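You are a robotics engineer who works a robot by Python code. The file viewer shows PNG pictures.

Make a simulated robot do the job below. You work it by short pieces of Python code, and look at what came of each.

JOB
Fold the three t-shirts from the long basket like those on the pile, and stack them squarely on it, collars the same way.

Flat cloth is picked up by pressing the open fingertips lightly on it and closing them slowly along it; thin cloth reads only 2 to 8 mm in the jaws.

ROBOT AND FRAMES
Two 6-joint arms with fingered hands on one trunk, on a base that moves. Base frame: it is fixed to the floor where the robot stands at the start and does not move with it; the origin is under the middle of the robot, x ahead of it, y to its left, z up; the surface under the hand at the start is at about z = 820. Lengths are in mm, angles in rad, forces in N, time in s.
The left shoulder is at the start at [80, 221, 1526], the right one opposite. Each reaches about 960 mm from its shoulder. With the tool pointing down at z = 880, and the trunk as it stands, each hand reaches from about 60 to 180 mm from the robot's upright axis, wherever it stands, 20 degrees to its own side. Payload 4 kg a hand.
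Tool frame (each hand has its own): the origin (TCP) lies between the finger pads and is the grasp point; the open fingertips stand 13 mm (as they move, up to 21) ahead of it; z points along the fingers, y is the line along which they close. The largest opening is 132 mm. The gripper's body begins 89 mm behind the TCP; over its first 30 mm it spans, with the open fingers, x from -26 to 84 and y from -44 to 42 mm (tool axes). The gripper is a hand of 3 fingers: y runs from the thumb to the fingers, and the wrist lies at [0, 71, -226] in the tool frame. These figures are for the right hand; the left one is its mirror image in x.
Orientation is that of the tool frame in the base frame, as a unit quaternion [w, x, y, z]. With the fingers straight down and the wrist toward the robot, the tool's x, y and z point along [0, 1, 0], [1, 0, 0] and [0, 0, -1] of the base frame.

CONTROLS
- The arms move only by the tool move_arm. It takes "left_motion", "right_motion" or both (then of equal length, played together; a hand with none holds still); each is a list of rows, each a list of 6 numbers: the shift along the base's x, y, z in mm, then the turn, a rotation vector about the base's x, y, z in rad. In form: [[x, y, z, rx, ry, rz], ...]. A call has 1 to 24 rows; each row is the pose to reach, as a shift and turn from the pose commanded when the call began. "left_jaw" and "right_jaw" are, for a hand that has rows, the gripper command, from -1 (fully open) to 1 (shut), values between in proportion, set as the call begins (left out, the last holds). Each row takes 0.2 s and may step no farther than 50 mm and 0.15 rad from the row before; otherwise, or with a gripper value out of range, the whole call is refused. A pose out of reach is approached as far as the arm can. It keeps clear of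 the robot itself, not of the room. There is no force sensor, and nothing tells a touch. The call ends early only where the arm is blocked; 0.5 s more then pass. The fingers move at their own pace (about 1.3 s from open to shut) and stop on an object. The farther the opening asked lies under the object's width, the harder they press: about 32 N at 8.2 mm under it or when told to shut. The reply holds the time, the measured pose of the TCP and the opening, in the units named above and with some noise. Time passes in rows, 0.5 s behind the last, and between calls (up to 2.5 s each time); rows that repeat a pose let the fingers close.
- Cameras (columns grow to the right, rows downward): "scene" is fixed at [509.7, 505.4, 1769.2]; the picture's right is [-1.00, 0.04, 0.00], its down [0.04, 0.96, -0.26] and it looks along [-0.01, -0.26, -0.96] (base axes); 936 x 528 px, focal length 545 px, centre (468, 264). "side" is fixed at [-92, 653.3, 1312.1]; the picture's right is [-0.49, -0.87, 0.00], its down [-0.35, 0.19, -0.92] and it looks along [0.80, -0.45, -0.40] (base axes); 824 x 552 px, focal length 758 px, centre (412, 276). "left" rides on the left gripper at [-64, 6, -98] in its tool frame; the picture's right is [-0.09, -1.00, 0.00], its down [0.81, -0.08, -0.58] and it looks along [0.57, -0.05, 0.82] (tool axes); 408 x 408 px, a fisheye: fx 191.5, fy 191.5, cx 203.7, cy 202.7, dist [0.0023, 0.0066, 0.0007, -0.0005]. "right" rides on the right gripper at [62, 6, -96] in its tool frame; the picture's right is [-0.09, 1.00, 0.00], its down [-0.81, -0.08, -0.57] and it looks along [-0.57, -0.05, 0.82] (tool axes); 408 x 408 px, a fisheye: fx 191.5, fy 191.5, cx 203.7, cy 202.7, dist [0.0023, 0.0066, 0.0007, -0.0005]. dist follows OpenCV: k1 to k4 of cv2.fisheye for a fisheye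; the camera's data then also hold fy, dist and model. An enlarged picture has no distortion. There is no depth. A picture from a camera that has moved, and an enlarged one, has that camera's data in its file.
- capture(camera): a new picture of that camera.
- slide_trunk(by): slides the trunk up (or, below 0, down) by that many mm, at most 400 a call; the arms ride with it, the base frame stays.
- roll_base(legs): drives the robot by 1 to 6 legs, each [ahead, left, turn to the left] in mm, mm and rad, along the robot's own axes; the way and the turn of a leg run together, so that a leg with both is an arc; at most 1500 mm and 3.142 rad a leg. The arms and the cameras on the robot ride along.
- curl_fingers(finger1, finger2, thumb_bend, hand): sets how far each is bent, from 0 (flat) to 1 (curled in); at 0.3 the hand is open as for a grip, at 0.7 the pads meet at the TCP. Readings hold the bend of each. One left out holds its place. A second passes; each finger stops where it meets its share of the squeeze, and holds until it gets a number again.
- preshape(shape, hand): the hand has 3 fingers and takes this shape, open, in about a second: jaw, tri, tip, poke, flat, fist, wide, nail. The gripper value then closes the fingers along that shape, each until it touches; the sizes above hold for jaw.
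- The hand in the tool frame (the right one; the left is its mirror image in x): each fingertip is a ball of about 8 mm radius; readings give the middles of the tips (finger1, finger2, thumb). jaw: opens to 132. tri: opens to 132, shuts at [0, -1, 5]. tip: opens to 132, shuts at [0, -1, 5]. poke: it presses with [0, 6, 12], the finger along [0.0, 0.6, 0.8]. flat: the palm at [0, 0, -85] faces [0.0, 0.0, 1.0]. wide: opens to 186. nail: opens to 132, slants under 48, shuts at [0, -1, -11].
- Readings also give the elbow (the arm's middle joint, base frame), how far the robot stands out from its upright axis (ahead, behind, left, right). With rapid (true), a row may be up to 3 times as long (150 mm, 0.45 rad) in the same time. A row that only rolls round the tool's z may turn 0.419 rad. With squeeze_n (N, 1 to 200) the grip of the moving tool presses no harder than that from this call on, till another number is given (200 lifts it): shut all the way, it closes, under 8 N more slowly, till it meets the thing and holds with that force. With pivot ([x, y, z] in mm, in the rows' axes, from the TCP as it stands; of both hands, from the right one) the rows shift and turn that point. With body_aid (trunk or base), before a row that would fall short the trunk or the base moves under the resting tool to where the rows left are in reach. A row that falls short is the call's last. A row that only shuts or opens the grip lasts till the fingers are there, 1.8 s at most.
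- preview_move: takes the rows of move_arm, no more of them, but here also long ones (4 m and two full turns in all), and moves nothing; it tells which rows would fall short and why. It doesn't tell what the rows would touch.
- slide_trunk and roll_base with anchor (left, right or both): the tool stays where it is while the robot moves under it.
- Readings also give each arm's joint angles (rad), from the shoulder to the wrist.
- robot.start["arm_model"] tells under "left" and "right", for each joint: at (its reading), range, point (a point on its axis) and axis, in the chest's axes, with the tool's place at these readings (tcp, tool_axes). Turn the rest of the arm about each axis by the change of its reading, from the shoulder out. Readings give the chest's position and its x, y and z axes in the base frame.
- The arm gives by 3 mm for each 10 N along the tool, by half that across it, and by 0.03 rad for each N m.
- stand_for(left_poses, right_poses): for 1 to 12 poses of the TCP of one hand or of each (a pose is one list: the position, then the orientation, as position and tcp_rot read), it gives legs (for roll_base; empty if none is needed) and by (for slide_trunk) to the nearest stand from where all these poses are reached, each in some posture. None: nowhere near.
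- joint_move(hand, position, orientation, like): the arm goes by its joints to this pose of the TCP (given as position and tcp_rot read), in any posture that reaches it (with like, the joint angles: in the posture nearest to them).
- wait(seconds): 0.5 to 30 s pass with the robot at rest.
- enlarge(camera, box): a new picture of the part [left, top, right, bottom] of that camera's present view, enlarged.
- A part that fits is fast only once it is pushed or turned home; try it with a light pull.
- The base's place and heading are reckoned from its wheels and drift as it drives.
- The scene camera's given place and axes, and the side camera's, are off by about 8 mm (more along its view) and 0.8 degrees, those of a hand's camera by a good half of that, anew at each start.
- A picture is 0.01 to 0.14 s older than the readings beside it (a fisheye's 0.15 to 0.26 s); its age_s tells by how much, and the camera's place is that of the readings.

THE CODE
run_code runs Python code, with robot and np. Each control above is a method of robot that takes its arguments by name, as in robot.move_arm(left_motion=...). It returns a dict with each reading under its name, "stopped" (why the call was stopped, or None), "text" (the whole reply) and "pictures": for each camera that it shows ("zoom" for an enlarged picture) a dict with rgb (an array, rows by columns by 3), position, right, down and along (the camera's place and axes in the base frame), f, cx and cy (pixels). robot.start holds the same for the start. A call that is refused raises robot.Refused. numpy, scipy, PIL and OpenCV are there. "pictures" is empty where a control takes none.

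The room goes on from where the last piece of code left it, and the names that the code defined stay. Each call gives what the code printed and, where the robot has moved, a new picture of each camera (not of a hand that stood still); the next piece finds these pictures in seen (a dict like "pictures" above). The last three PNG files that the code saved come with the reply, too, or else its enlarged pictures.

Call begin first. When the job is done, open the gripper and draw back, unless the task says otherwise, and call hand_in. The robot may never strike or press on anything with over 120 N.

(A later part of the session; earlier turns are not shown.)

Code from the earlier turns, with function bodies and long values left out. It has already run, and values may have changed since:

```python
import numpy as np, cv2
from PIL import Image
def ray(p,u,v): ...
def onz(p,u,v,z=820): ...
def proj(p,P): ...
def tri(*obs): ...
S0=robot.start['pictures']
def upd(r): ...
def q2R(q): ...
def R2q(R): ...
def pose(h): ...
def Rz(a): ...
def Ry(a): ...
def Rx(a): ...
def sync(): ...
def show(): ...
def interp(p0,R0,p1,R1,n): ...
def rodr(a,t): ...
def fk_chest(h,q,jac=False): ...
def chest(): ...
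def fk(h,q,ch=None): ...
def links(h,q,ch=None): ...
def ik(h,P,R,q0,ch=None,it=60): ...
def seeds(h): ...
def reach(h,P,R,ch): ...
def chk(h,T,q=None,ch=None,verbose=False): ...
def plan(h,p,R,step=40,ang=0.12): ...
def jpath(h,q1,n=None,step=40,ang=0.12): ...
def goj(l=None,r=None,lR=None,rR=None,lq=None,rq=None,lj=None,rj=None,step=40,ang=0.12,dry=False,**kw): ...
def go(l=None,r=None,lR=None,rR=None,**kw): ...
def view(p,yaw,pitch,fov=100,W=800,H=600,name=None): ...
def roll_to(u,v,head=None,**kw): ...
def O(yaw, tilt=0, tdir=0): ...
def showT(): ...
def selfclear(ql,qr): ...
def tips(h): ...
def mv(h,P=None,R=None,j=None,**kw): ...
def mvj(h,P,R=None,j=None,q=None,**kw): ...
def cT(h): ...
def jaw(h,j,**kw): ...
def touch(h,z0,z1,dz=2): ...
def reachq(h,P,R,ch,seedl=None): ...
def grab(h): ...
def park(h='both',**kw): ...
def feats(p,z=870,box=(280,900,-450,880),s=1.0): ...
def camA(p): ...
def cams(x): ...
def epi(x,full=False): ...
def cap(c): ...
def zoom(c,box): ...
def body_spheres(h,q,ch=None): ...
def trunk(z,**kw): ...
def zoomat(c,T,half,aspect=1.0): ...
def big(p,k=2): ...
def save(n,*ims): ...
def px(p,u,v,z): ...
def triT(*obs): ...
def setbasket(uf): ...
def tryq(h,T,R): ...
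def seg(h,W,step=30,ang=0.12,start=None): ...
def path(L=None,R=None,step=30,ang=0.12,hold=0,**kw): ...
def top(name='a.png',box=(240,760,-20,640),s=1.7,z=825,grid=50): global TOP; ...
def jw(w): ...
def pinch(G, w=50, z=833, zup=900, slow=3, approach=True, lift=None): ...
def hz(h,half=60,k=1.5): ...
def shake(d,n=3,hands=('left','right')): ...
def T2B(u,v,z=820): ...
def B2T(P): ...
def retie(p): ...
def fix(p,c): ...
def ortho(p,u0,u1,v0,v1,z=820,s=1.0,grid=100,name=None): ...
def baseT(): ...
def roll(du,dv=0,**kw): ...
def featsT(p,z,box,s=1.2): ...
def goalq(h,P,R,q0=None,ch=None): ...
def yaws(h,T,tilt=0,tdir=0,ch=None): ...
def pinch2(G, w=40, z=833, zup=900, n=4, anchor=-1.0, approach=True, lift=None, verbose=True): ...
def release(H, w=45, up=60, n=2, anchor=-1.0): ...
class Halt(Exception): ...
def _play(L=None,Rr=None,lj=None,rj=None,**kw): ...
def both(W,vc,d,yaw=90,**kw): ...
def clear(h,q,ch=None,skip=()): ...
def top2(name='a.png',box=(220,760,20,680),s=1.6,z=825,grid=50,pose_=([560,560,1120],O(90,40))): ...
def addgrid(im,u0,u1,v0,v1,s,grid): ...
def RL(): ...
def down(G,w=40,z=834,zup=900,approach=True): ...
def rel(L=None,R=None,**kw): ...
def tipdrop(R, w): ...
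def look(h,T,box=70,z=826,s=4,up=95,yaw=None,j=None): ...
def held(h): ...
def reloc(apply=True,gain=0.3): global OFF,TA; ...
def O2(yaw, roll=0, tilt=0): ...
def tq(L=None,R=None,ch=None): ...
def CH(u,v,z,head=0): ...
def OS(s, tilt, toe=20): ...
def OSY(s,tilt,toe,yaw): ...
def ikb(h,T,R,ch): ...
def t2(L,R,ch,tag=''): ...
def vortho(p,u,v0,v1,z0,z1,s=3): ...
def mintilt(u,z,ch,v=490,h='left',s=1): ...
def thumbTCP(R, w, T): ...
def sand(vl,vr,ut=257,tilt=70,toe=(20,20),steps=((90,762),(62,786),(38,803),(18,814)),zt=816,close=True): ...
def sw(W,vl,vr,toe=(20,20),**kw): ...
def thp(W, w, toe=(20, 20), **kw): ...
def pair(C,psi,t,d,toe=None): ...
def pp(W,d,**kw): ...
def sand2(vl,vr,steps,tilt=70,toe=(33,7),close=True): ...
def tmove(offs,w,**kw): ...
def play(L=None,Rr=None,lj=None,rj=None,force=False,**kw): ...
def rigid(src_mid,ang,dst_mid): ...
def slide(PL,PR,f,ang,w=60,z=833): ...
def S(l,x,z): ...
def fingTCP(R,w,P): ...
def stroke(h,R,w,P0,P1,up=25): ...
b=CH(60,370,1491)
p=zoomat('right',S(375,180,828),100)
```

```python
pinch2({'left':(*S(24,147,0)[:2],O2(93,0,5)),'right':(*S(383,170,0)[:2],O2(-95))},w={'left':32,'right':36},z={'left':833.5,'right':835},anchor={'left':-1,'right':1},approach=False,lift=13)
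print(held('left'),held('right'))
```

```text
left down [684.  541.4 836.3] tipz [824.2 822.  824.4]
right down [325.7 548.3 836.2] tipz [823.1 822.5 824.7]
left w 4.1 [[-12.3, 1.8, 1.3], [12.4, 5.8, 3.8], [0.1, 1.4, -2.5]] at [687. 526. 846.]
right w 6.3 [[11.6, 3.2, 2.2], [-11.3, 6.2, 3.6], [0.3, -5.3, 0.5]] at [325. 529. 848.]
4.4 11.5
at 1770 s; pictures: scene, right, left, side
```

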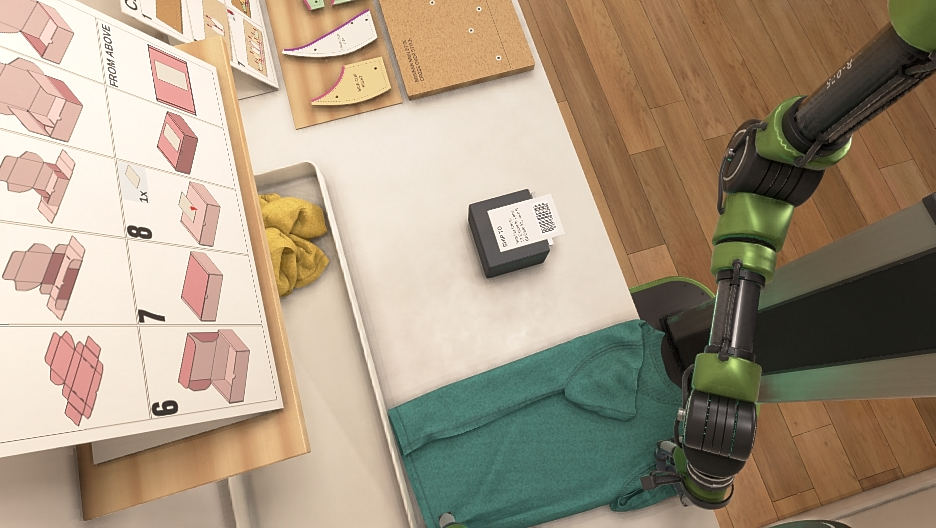

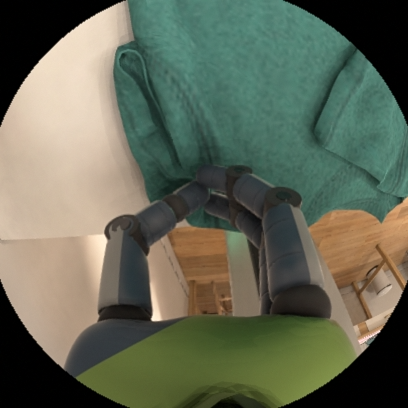

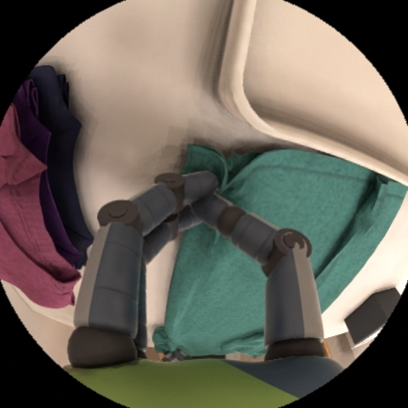

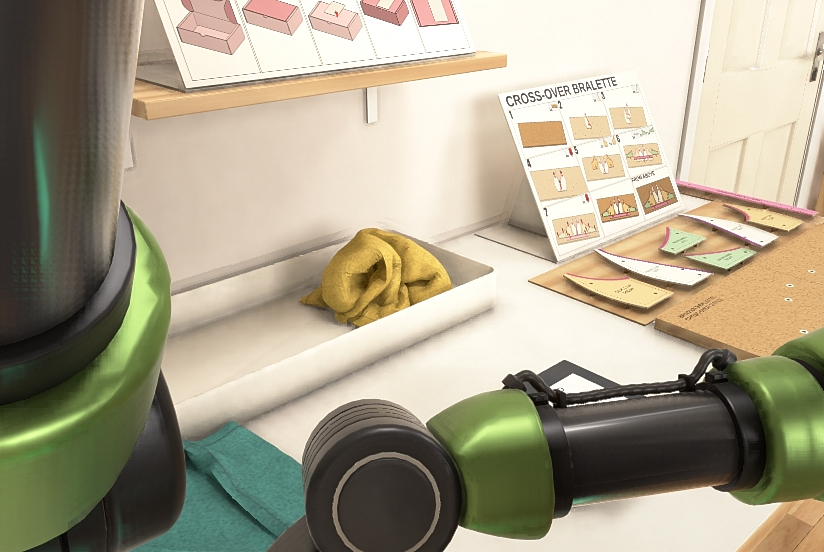

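```python
path(L=[(S(24,118,858),O2(93,10,10))],R=[(S(383,137,872),O2(-95))],step=10,ang=0.07,hold=2)
print(held('left'),held('right'))
top('a.png',box=(220,760,240,620),s=1.9,z=826,grid=20)
Image.fromarray(cap('left')['rgb']).resize((816,816)).save('b.png')
```

```text
4.4 11.5
at 1772 s; pictures: scene, right, left, side, a.png, b.png
```

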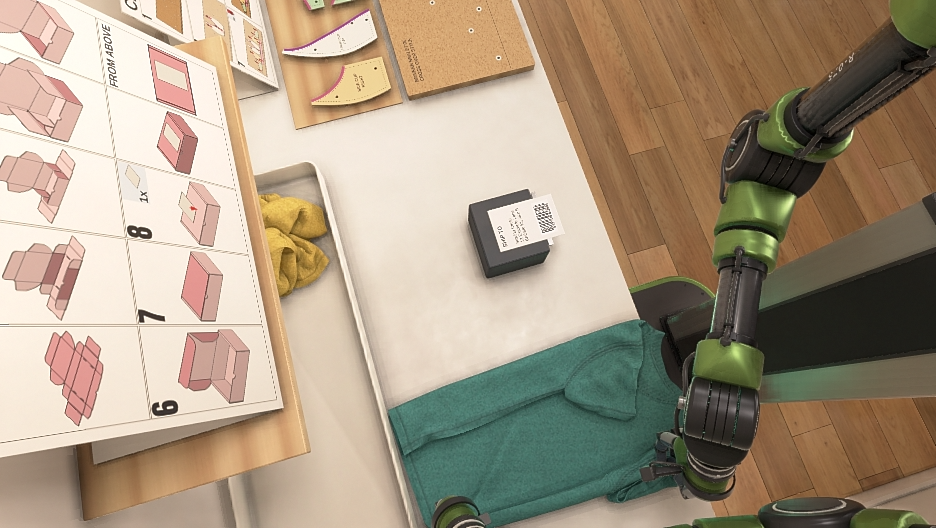

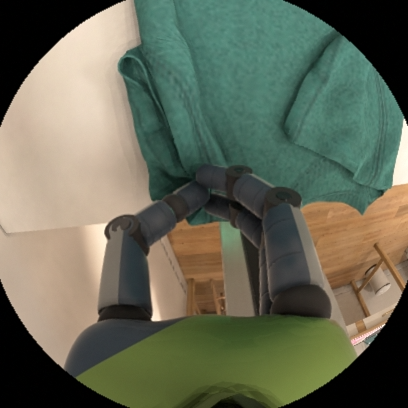

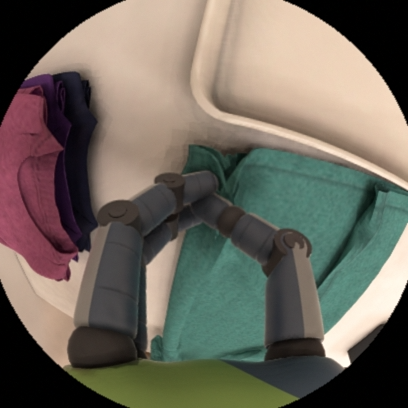

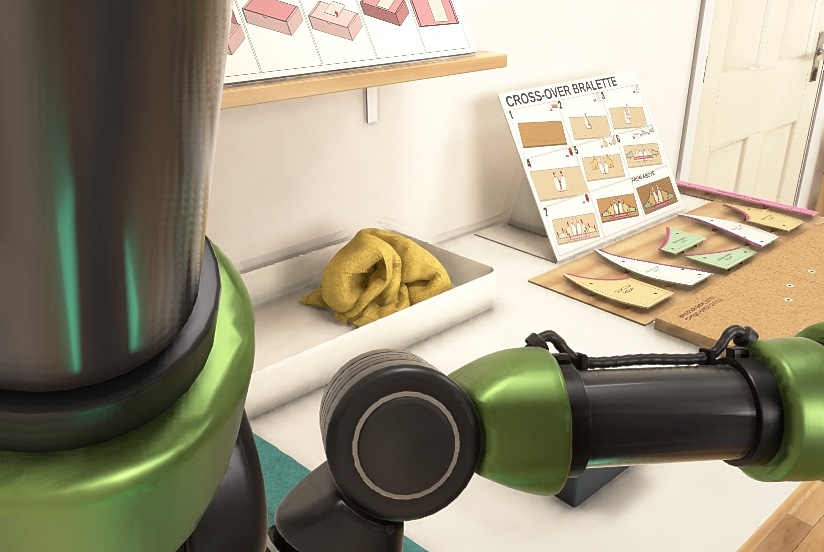

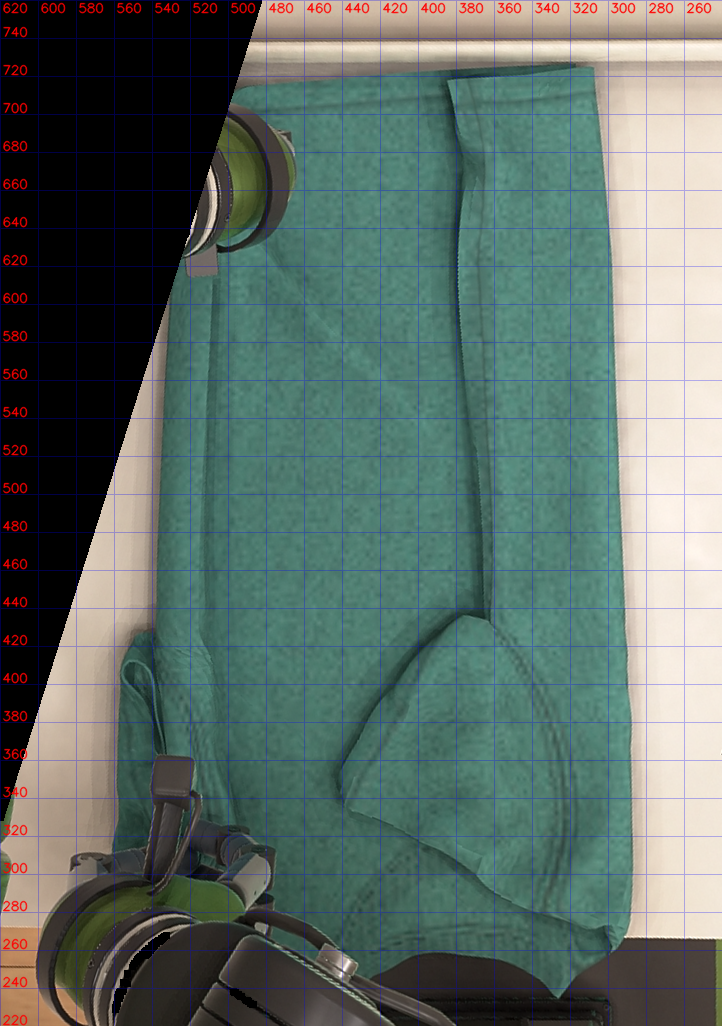

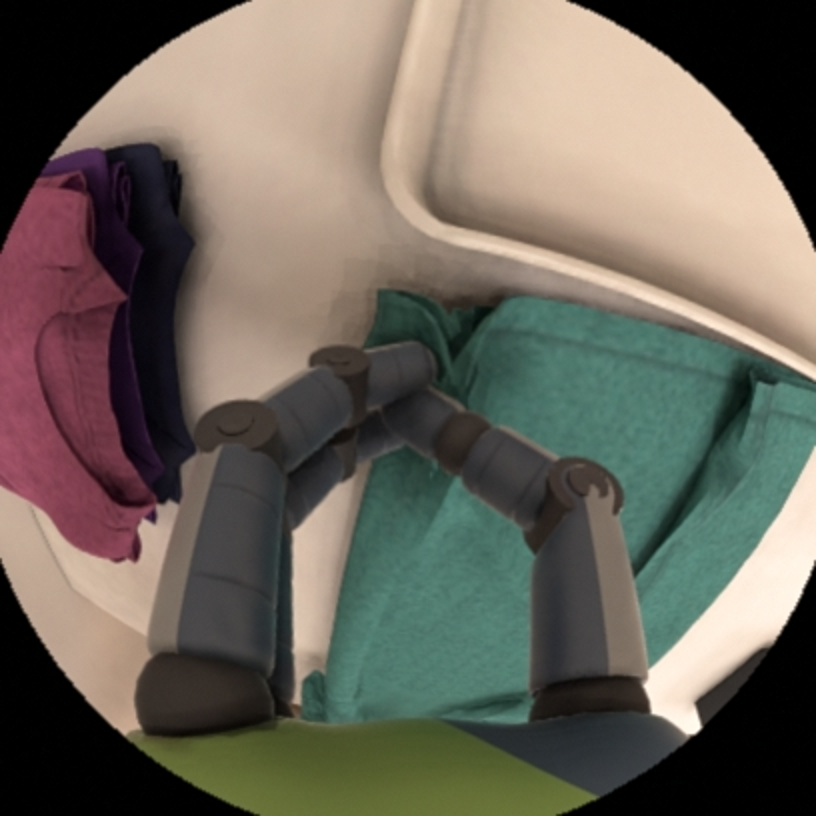

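```python
SH=dict(H=np.array([717.,405.]),th=2.8)
path(L=[(S(24,92,868),O2(93,25,18)),(S(24,74,864),O2(93,38,24)),(S(24,68,854),O2(93,45,26))],R=[(S(383,97,885),O2(-95,8)),(S(383,62,875),O2(-95,20)),(S(383,44,856),O2(-95,25))],step=12,ang=0.07,hold=2)
print(held('left'),held('right'));showT()
top('a.png',box=(220,760,240,620),s=1.9,z=826,grid=20)
p=zoomat('right',S(385,95,828),110);Image.fromarray(ortho(p,220,480,370,590,z=826,s=3,grid=20)).save('b.png')
p=zoomat('left',S(30,95,828),110);Image.fromarray(ortho(p,560,760,400,600,z=826,s=3,grid=20)).save('c.png')
```

```text
3.4 11.5
left T [690.0, 471.4, 854.9] w 2.8 j [-0.52, 0.48, 0.0, 0.81, -0.39, -0.93, 2.33]
right T [333.0, 429.6, 854.7] w 6.1 j [-0.45, -0.43, 0.0, 1.79, 1.18, -1.02, 1.63]
baseT [ 59.8 403.1] 0.221 chestz 1491.5 t 1775.6
at 1776 s; pictures: scene, right, left, side, a.png, b.png, c.png
```

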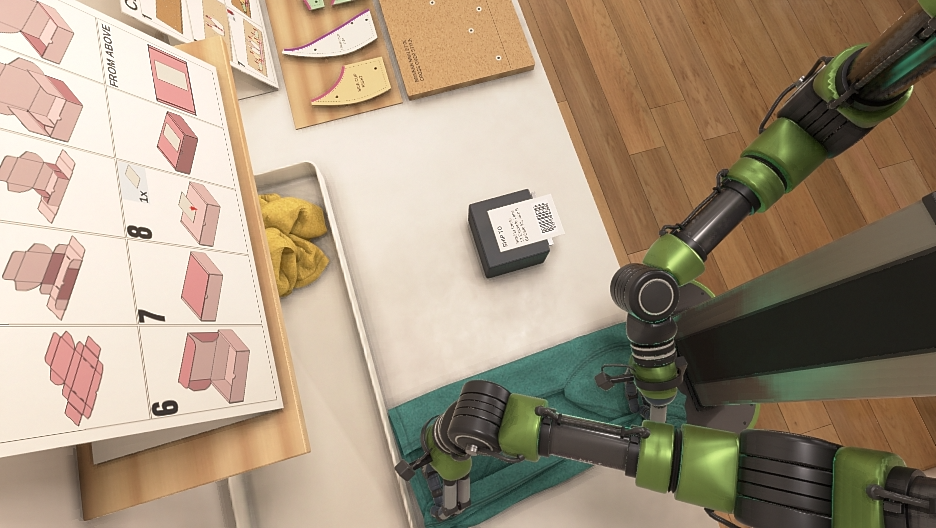

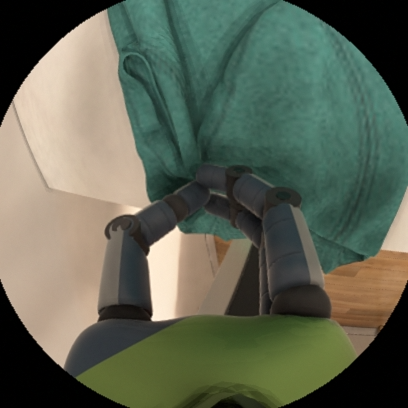

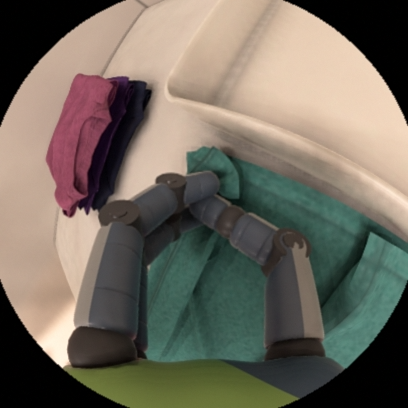

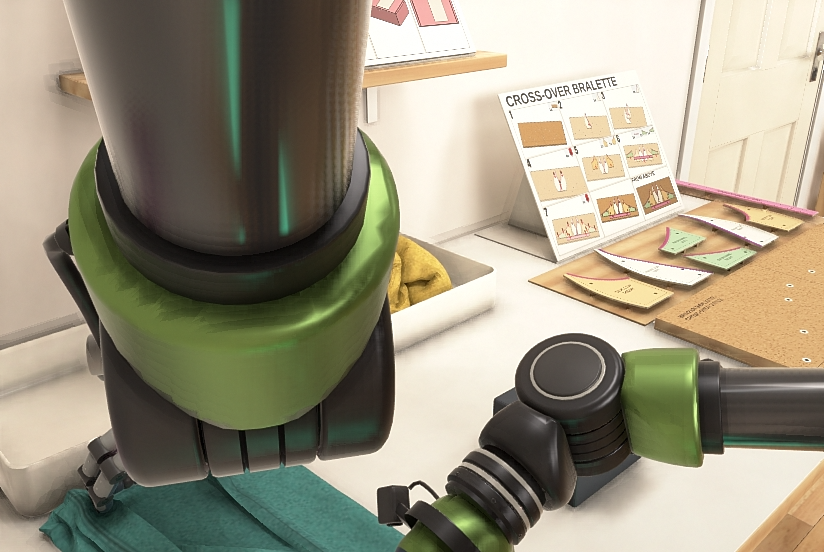

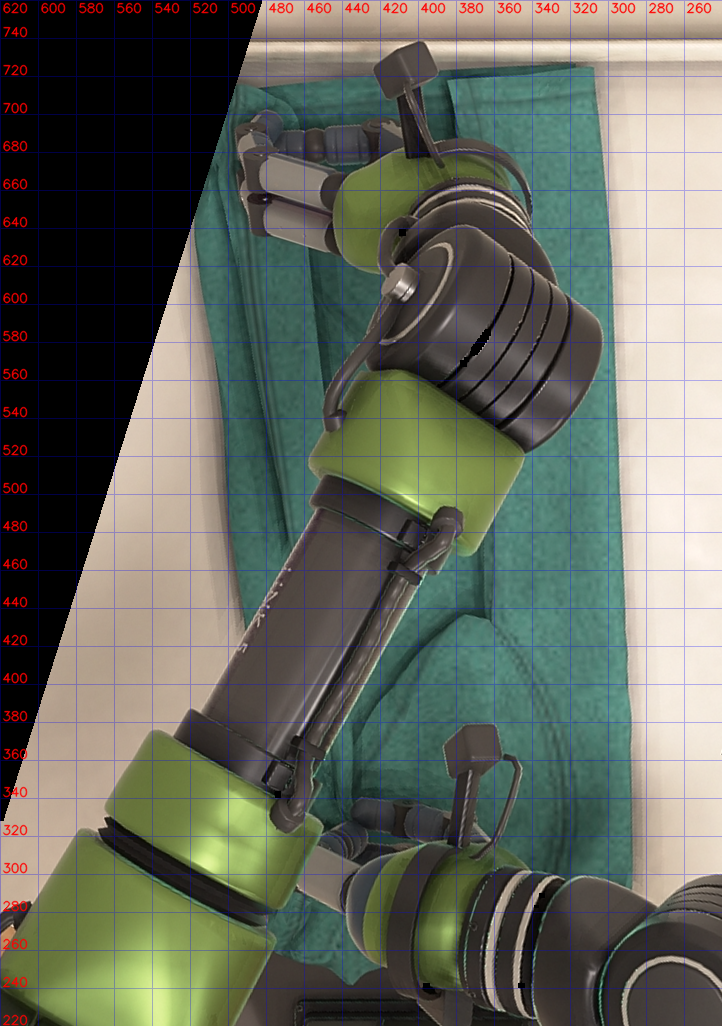

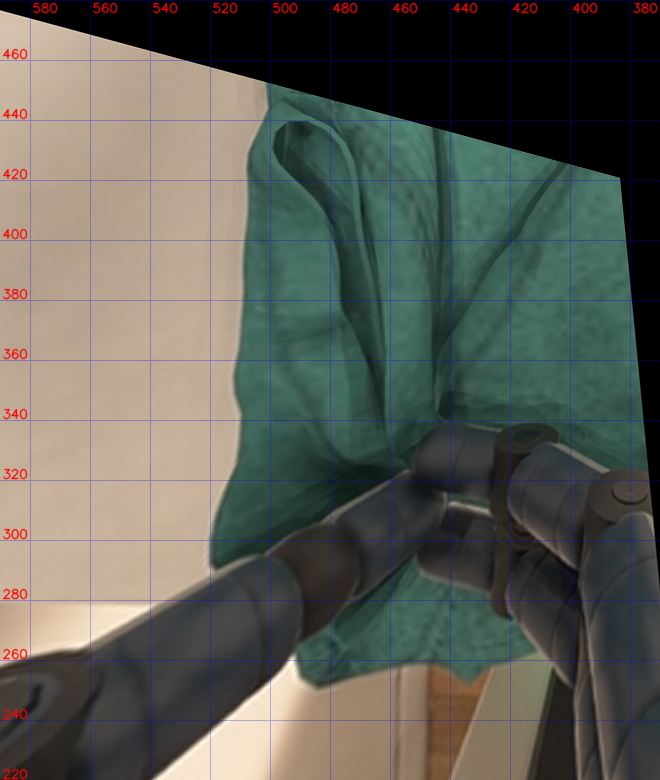

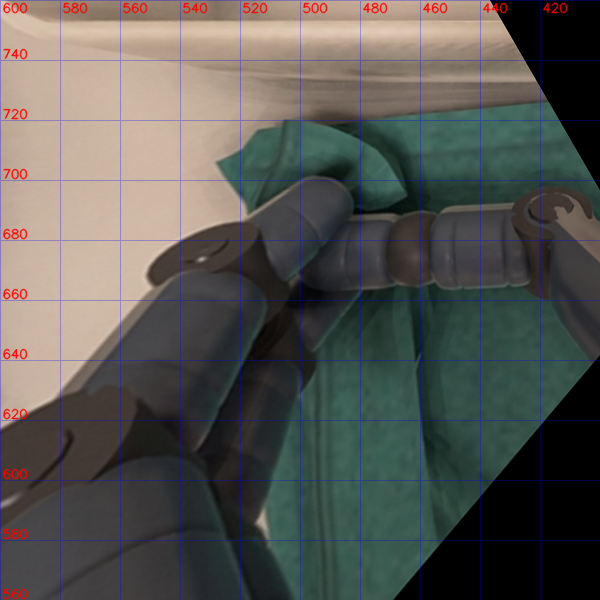

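```python
path(L=[(S(24,58,853),O2(93,45,26))],R=[(S(383,34,854),O2(-95,25))],step=8,ang=0.07,hold=1)
path(L=[(S(24,58,856),O2(93,45,26))],R=[(S(383,34,856),O2(-95,25))],lj=jw(26),rj=jw(26),hold=2)
path(L=[(S(28,35,876),O2(93,45,26)),(S(45,20,930),O2(93,30,22))],R=[(S(385,16,882),O2(-95,25)),(S(385,-5,930),O2(-95,15))],step=[10,25])
rel([-60,40,60],[20,-60,60],step=35)
park()
top2('a.png',box=(220,760,240,620),s=1.9,z=826,grid=20)
```

```text
at 1786 s; pictures: scene, right, left, side, a.png
```

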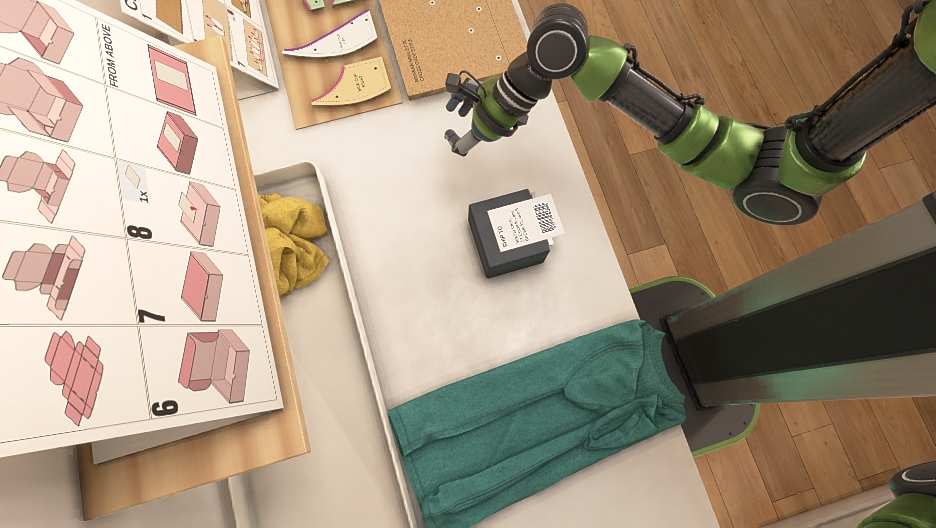

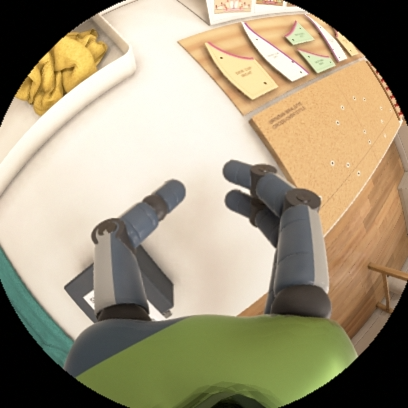

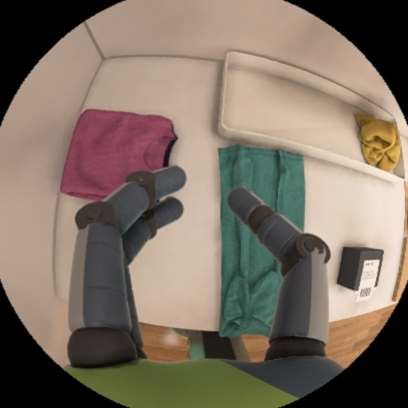

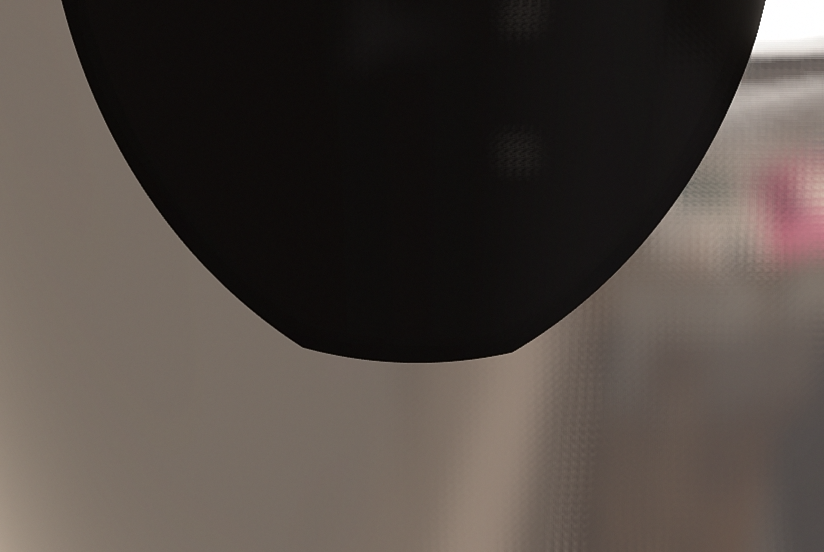

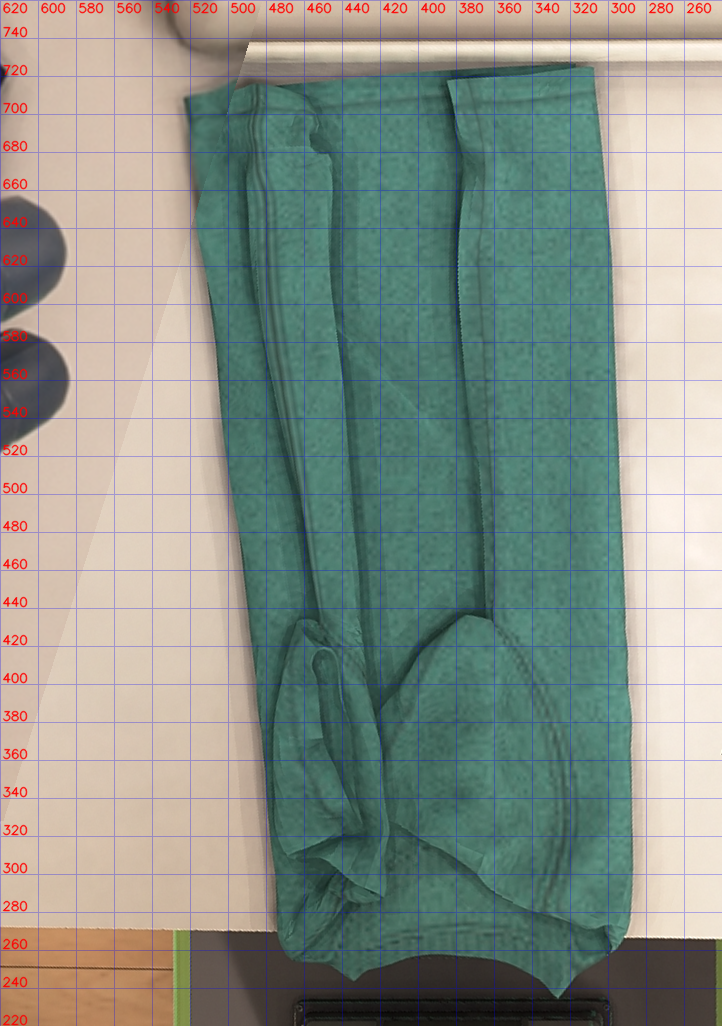

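```python
park('left')
stroke('right',O2(-87,22,5),50,[678,476,835],[681,424,834])
rel(None,[-20,-90,70],step=30,hold=1);park('right')
top('a.png',box=(220,760,240,560),s=1.9,z=826,grid=20)
```

```text
clearance (8, 'tip', 'bk_f', 'right', 13) self (226, 'palm', 'palm', 18) margin 0.52
[[691.4, 477.4, 836.7], [667.4, 475.9, 835.0], [673.2, 537.3, 861.3]]
[[695.1, 426.3, 834.5], [670.4, 422.9, 832.1], [676.8, 486.2, 859.1]]
at 1803 s; pictures: scene, right, left, side, a.png
```

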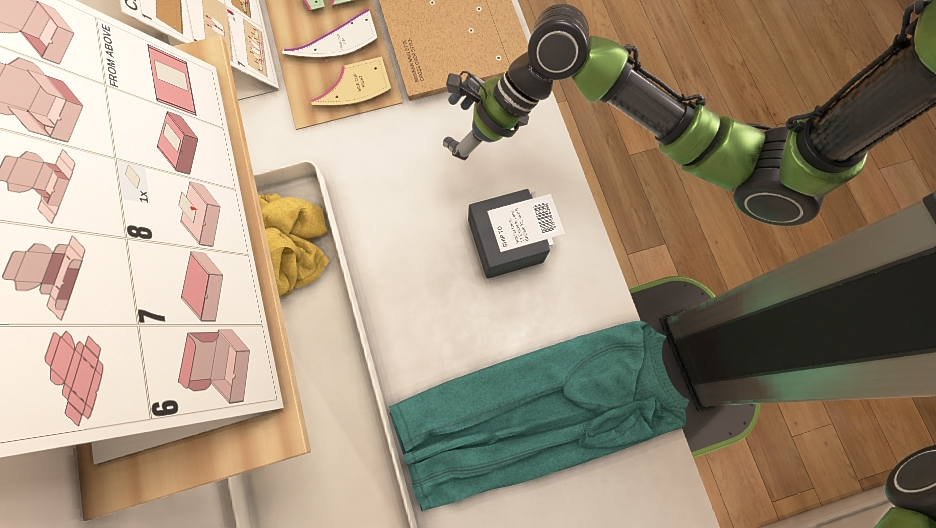

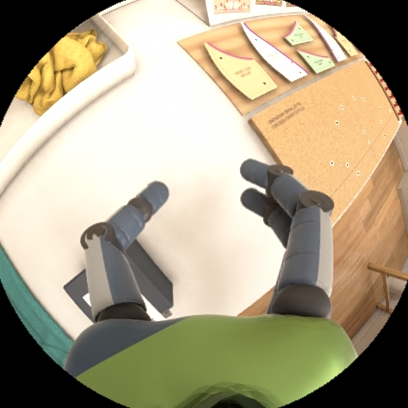

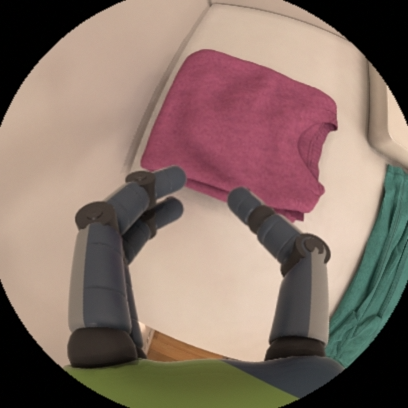

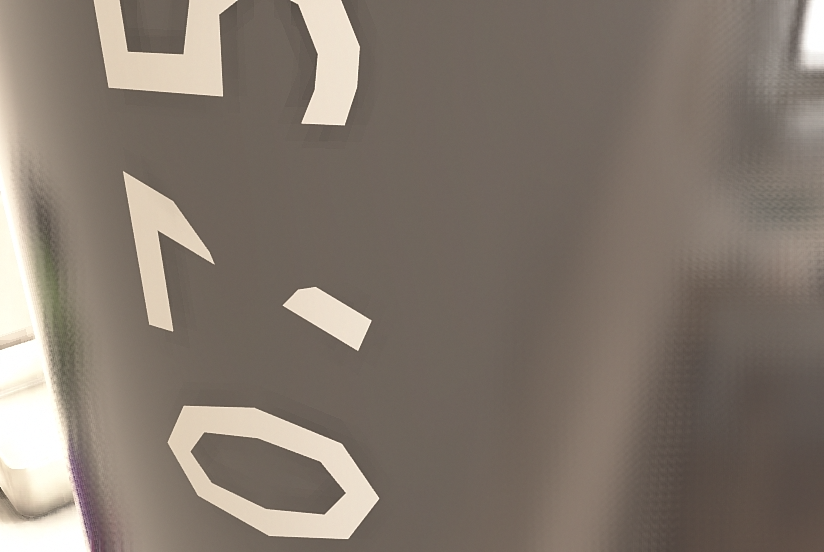

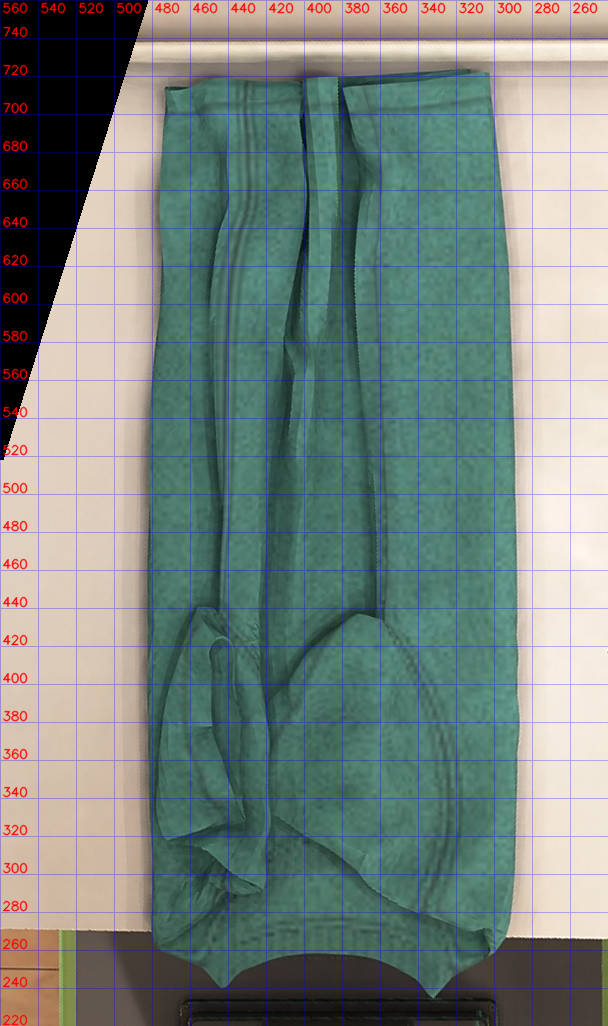

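```python
stroke('left',O2(93,-22,5),50,[672,456,833.5],[669,505,833.5])
rel([-20,60,70],None,step=30,hold=1);park('left')
top2('a.png',box=(220,760,240,560),s=1.9,z=826,grid=20)
```

```text
[[684.1, 456.4, 833.6], [660.2, 455.6, 831.8], [674.6, 394.0, 857.8]]
[[682.3, 504.7, 832.7], [658.4, 504.0, 830.9], [672.7, 442.4, 856.9]]
at 1817 s; pictures: scene, left, side, a.png
```

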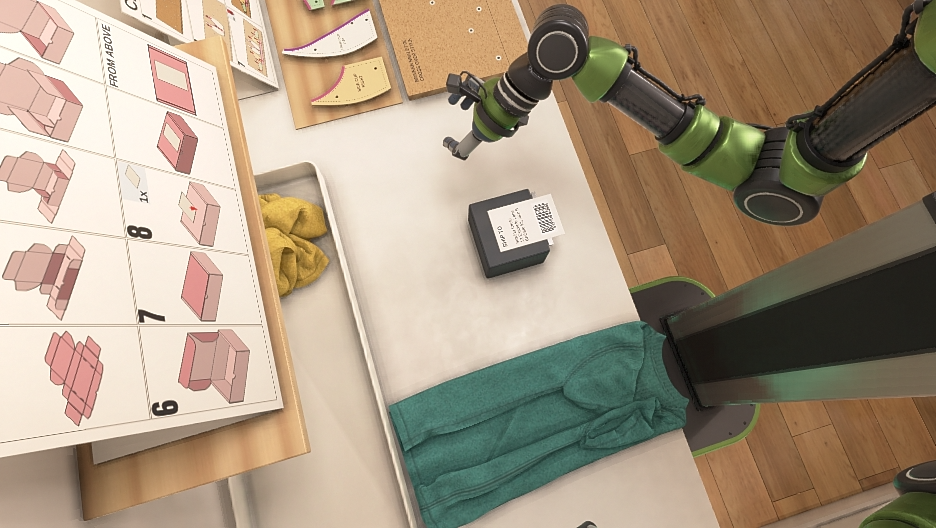

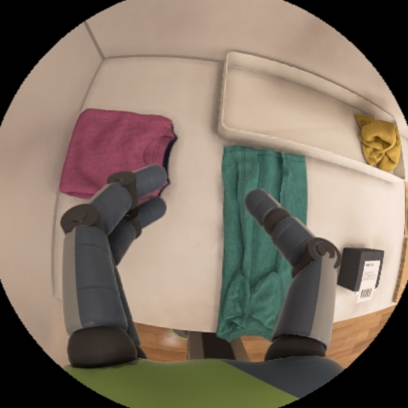

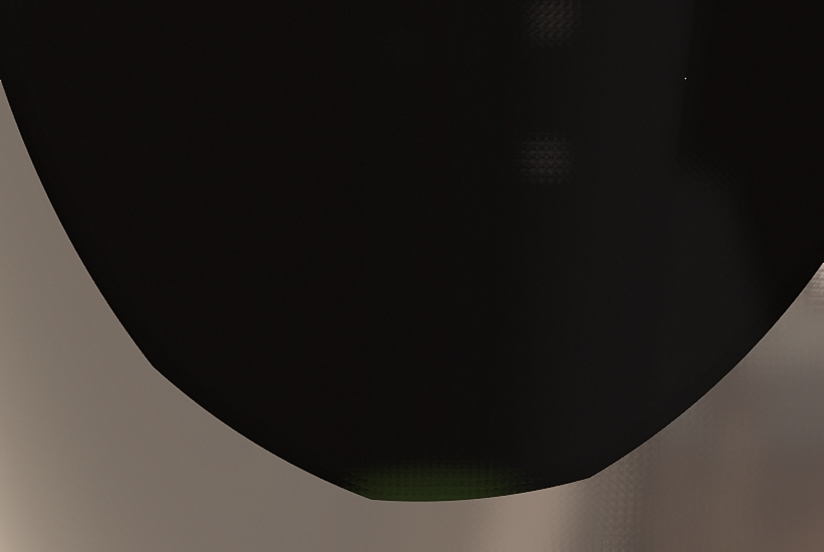

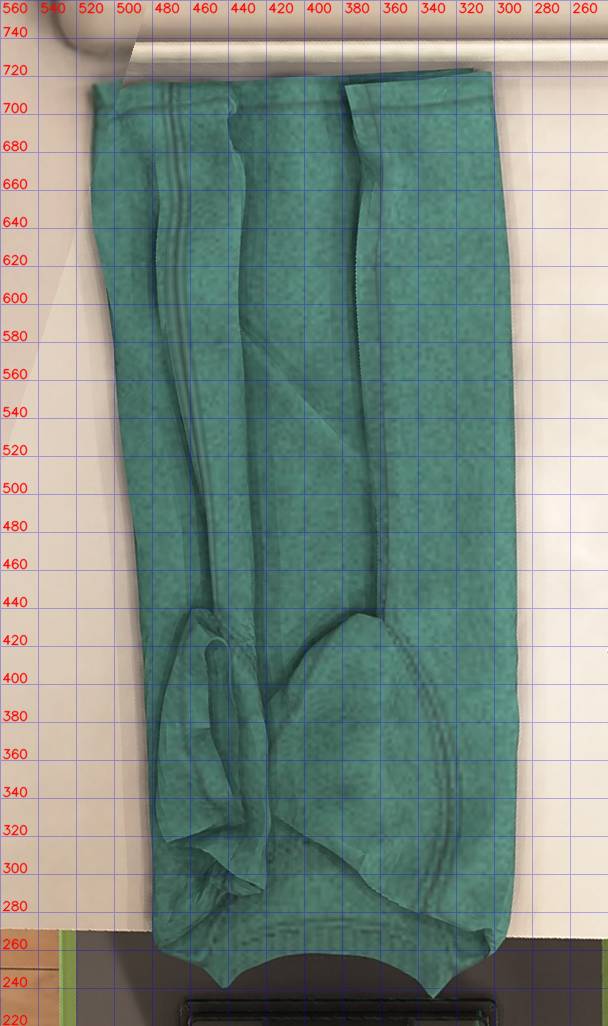

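```python
park('left')
mvj('right',[390,350,905],O2(-97,40,0),j=jw(100),step=45,ang=.14);upd(robot.wait(seconds=0.5))
pA=zoomat('right',[365,450,838],60);Image.fromarray(pA['rgb']).resize((816,816)).save('a.png')
pS=zoomat('scene',[365,450,838],36);Image.fromarray(pS['rgb']).save('b.png');showT()
```

```text
clearance (12, 'tip', 'printer', 'right', 5) self (251, 'elbow', 'elbow', 3) margin 0.43
left T [556.6, 746.6, 994.4] w 49.5 j [0.41, -0.17, 0.0, 2.07, 0.6, -1.5, 1.21]
right T [388.4, 348.0, 903.2] w 100.3 j [0.13, -0.34, 0.0, 1.74, 1.39, -1.59, 1.48]
baseT [ 59.8 403.1] 0.221 chestz 1492.7 t 1822.2
at 1822 s; pictures: scene, right, left, side, a.png, b.png
```

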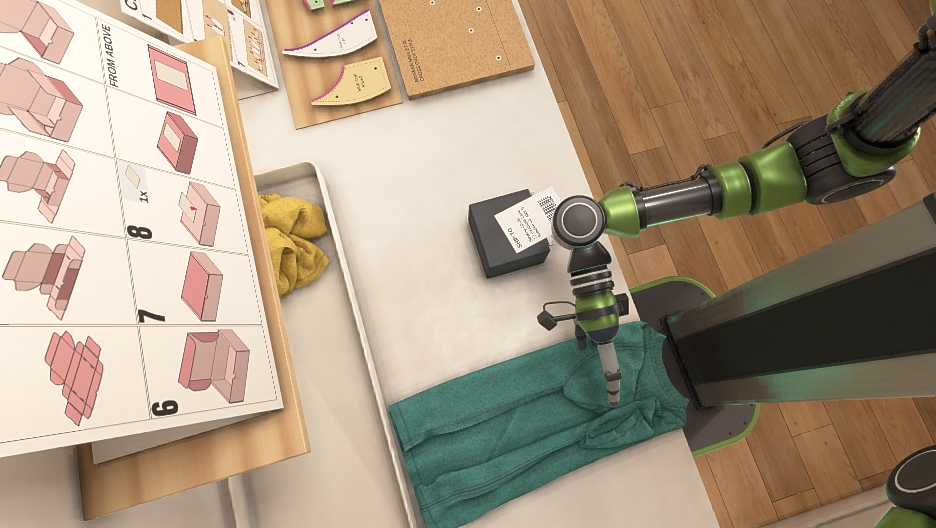

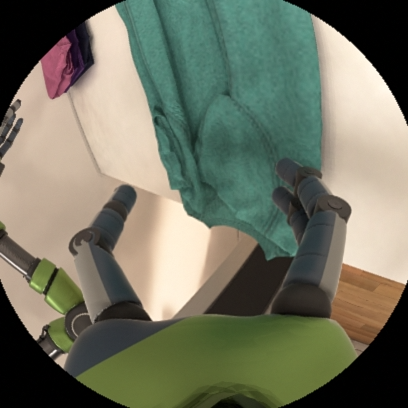

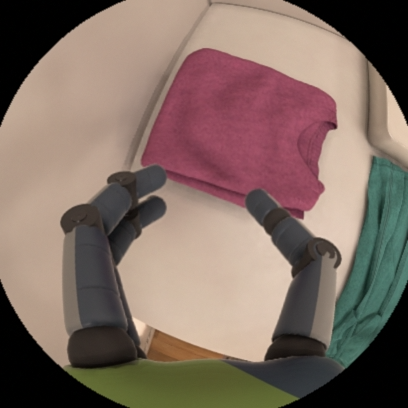

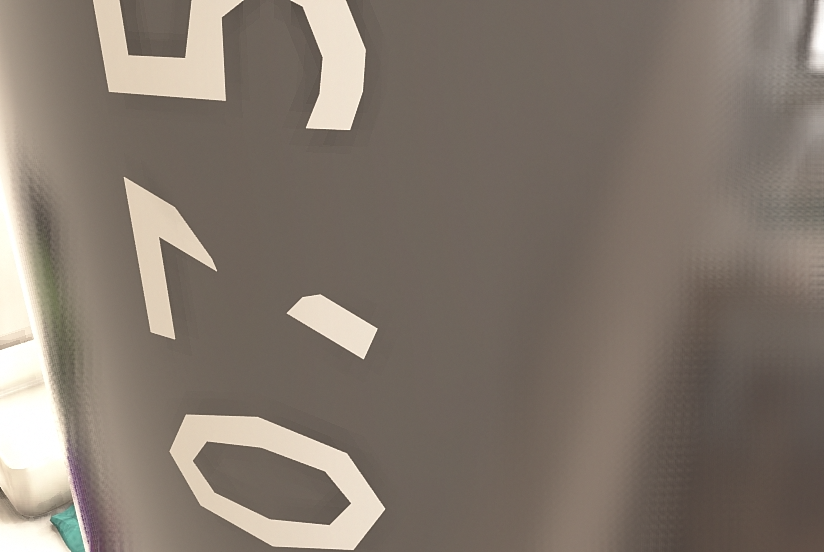

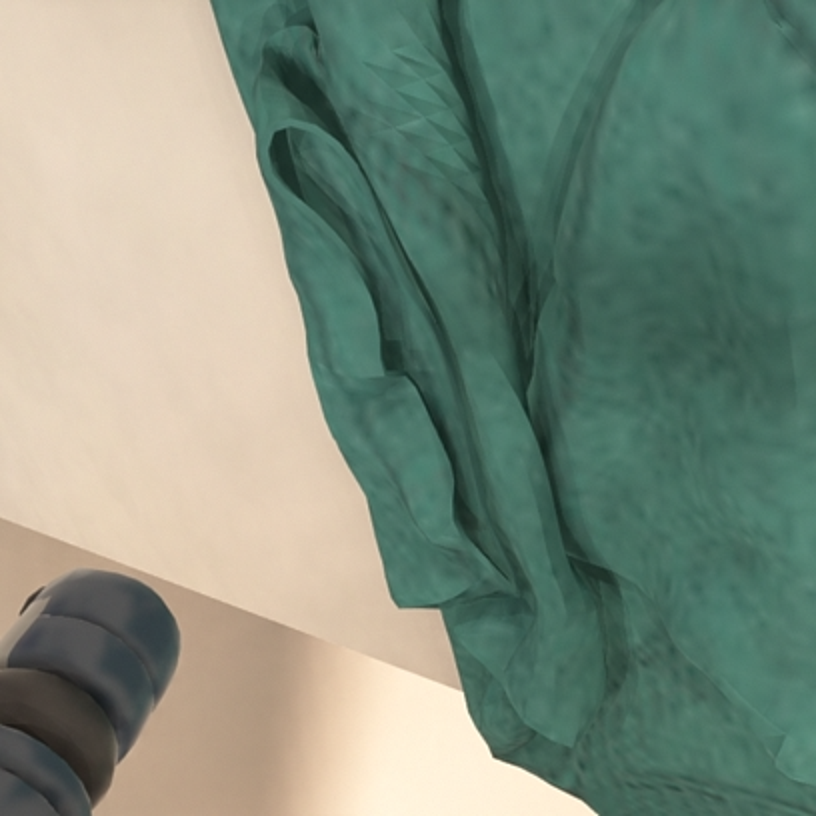

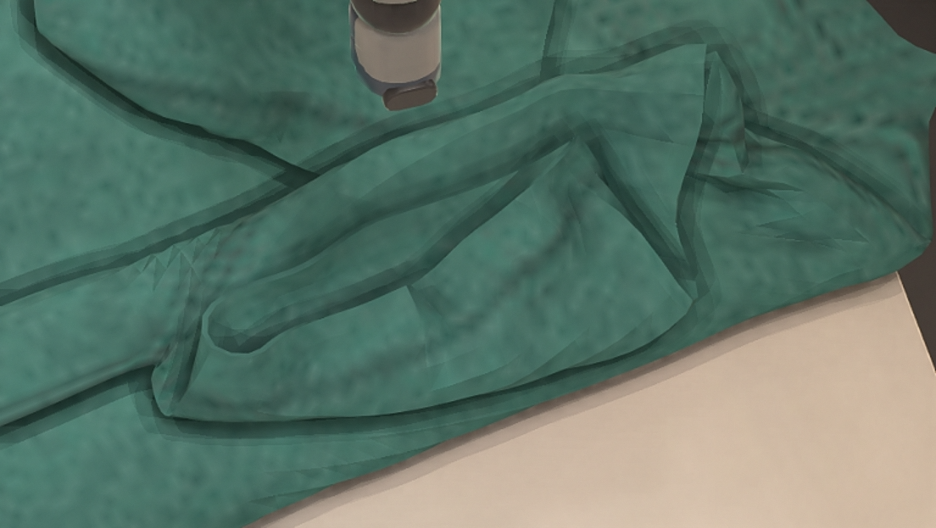

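```python
path(R=[([400,400,960],O2(-97,20,0))],step=30,rj=jw(40))
pz=zoomat('scene',[420,80,884],55);Image.fromarray(pz['rgb']).save('a.png')
im0=S0['scene']['rgb'] if 'scene' in S0 else S0['pictures']['scene']['rgb']
im1=cap('scene')['rgb']
a=np.hstack([cv2.resize(im[165:295,450:590],None,fx=5,fy=5,interpolation=cv2.INTER_CUBIC) for im in(im0,im1)]);Image.fromarray(a).save('b.png')
```

```text
at 1824 s; pictures: scene, right, side, a.png, b.png
```

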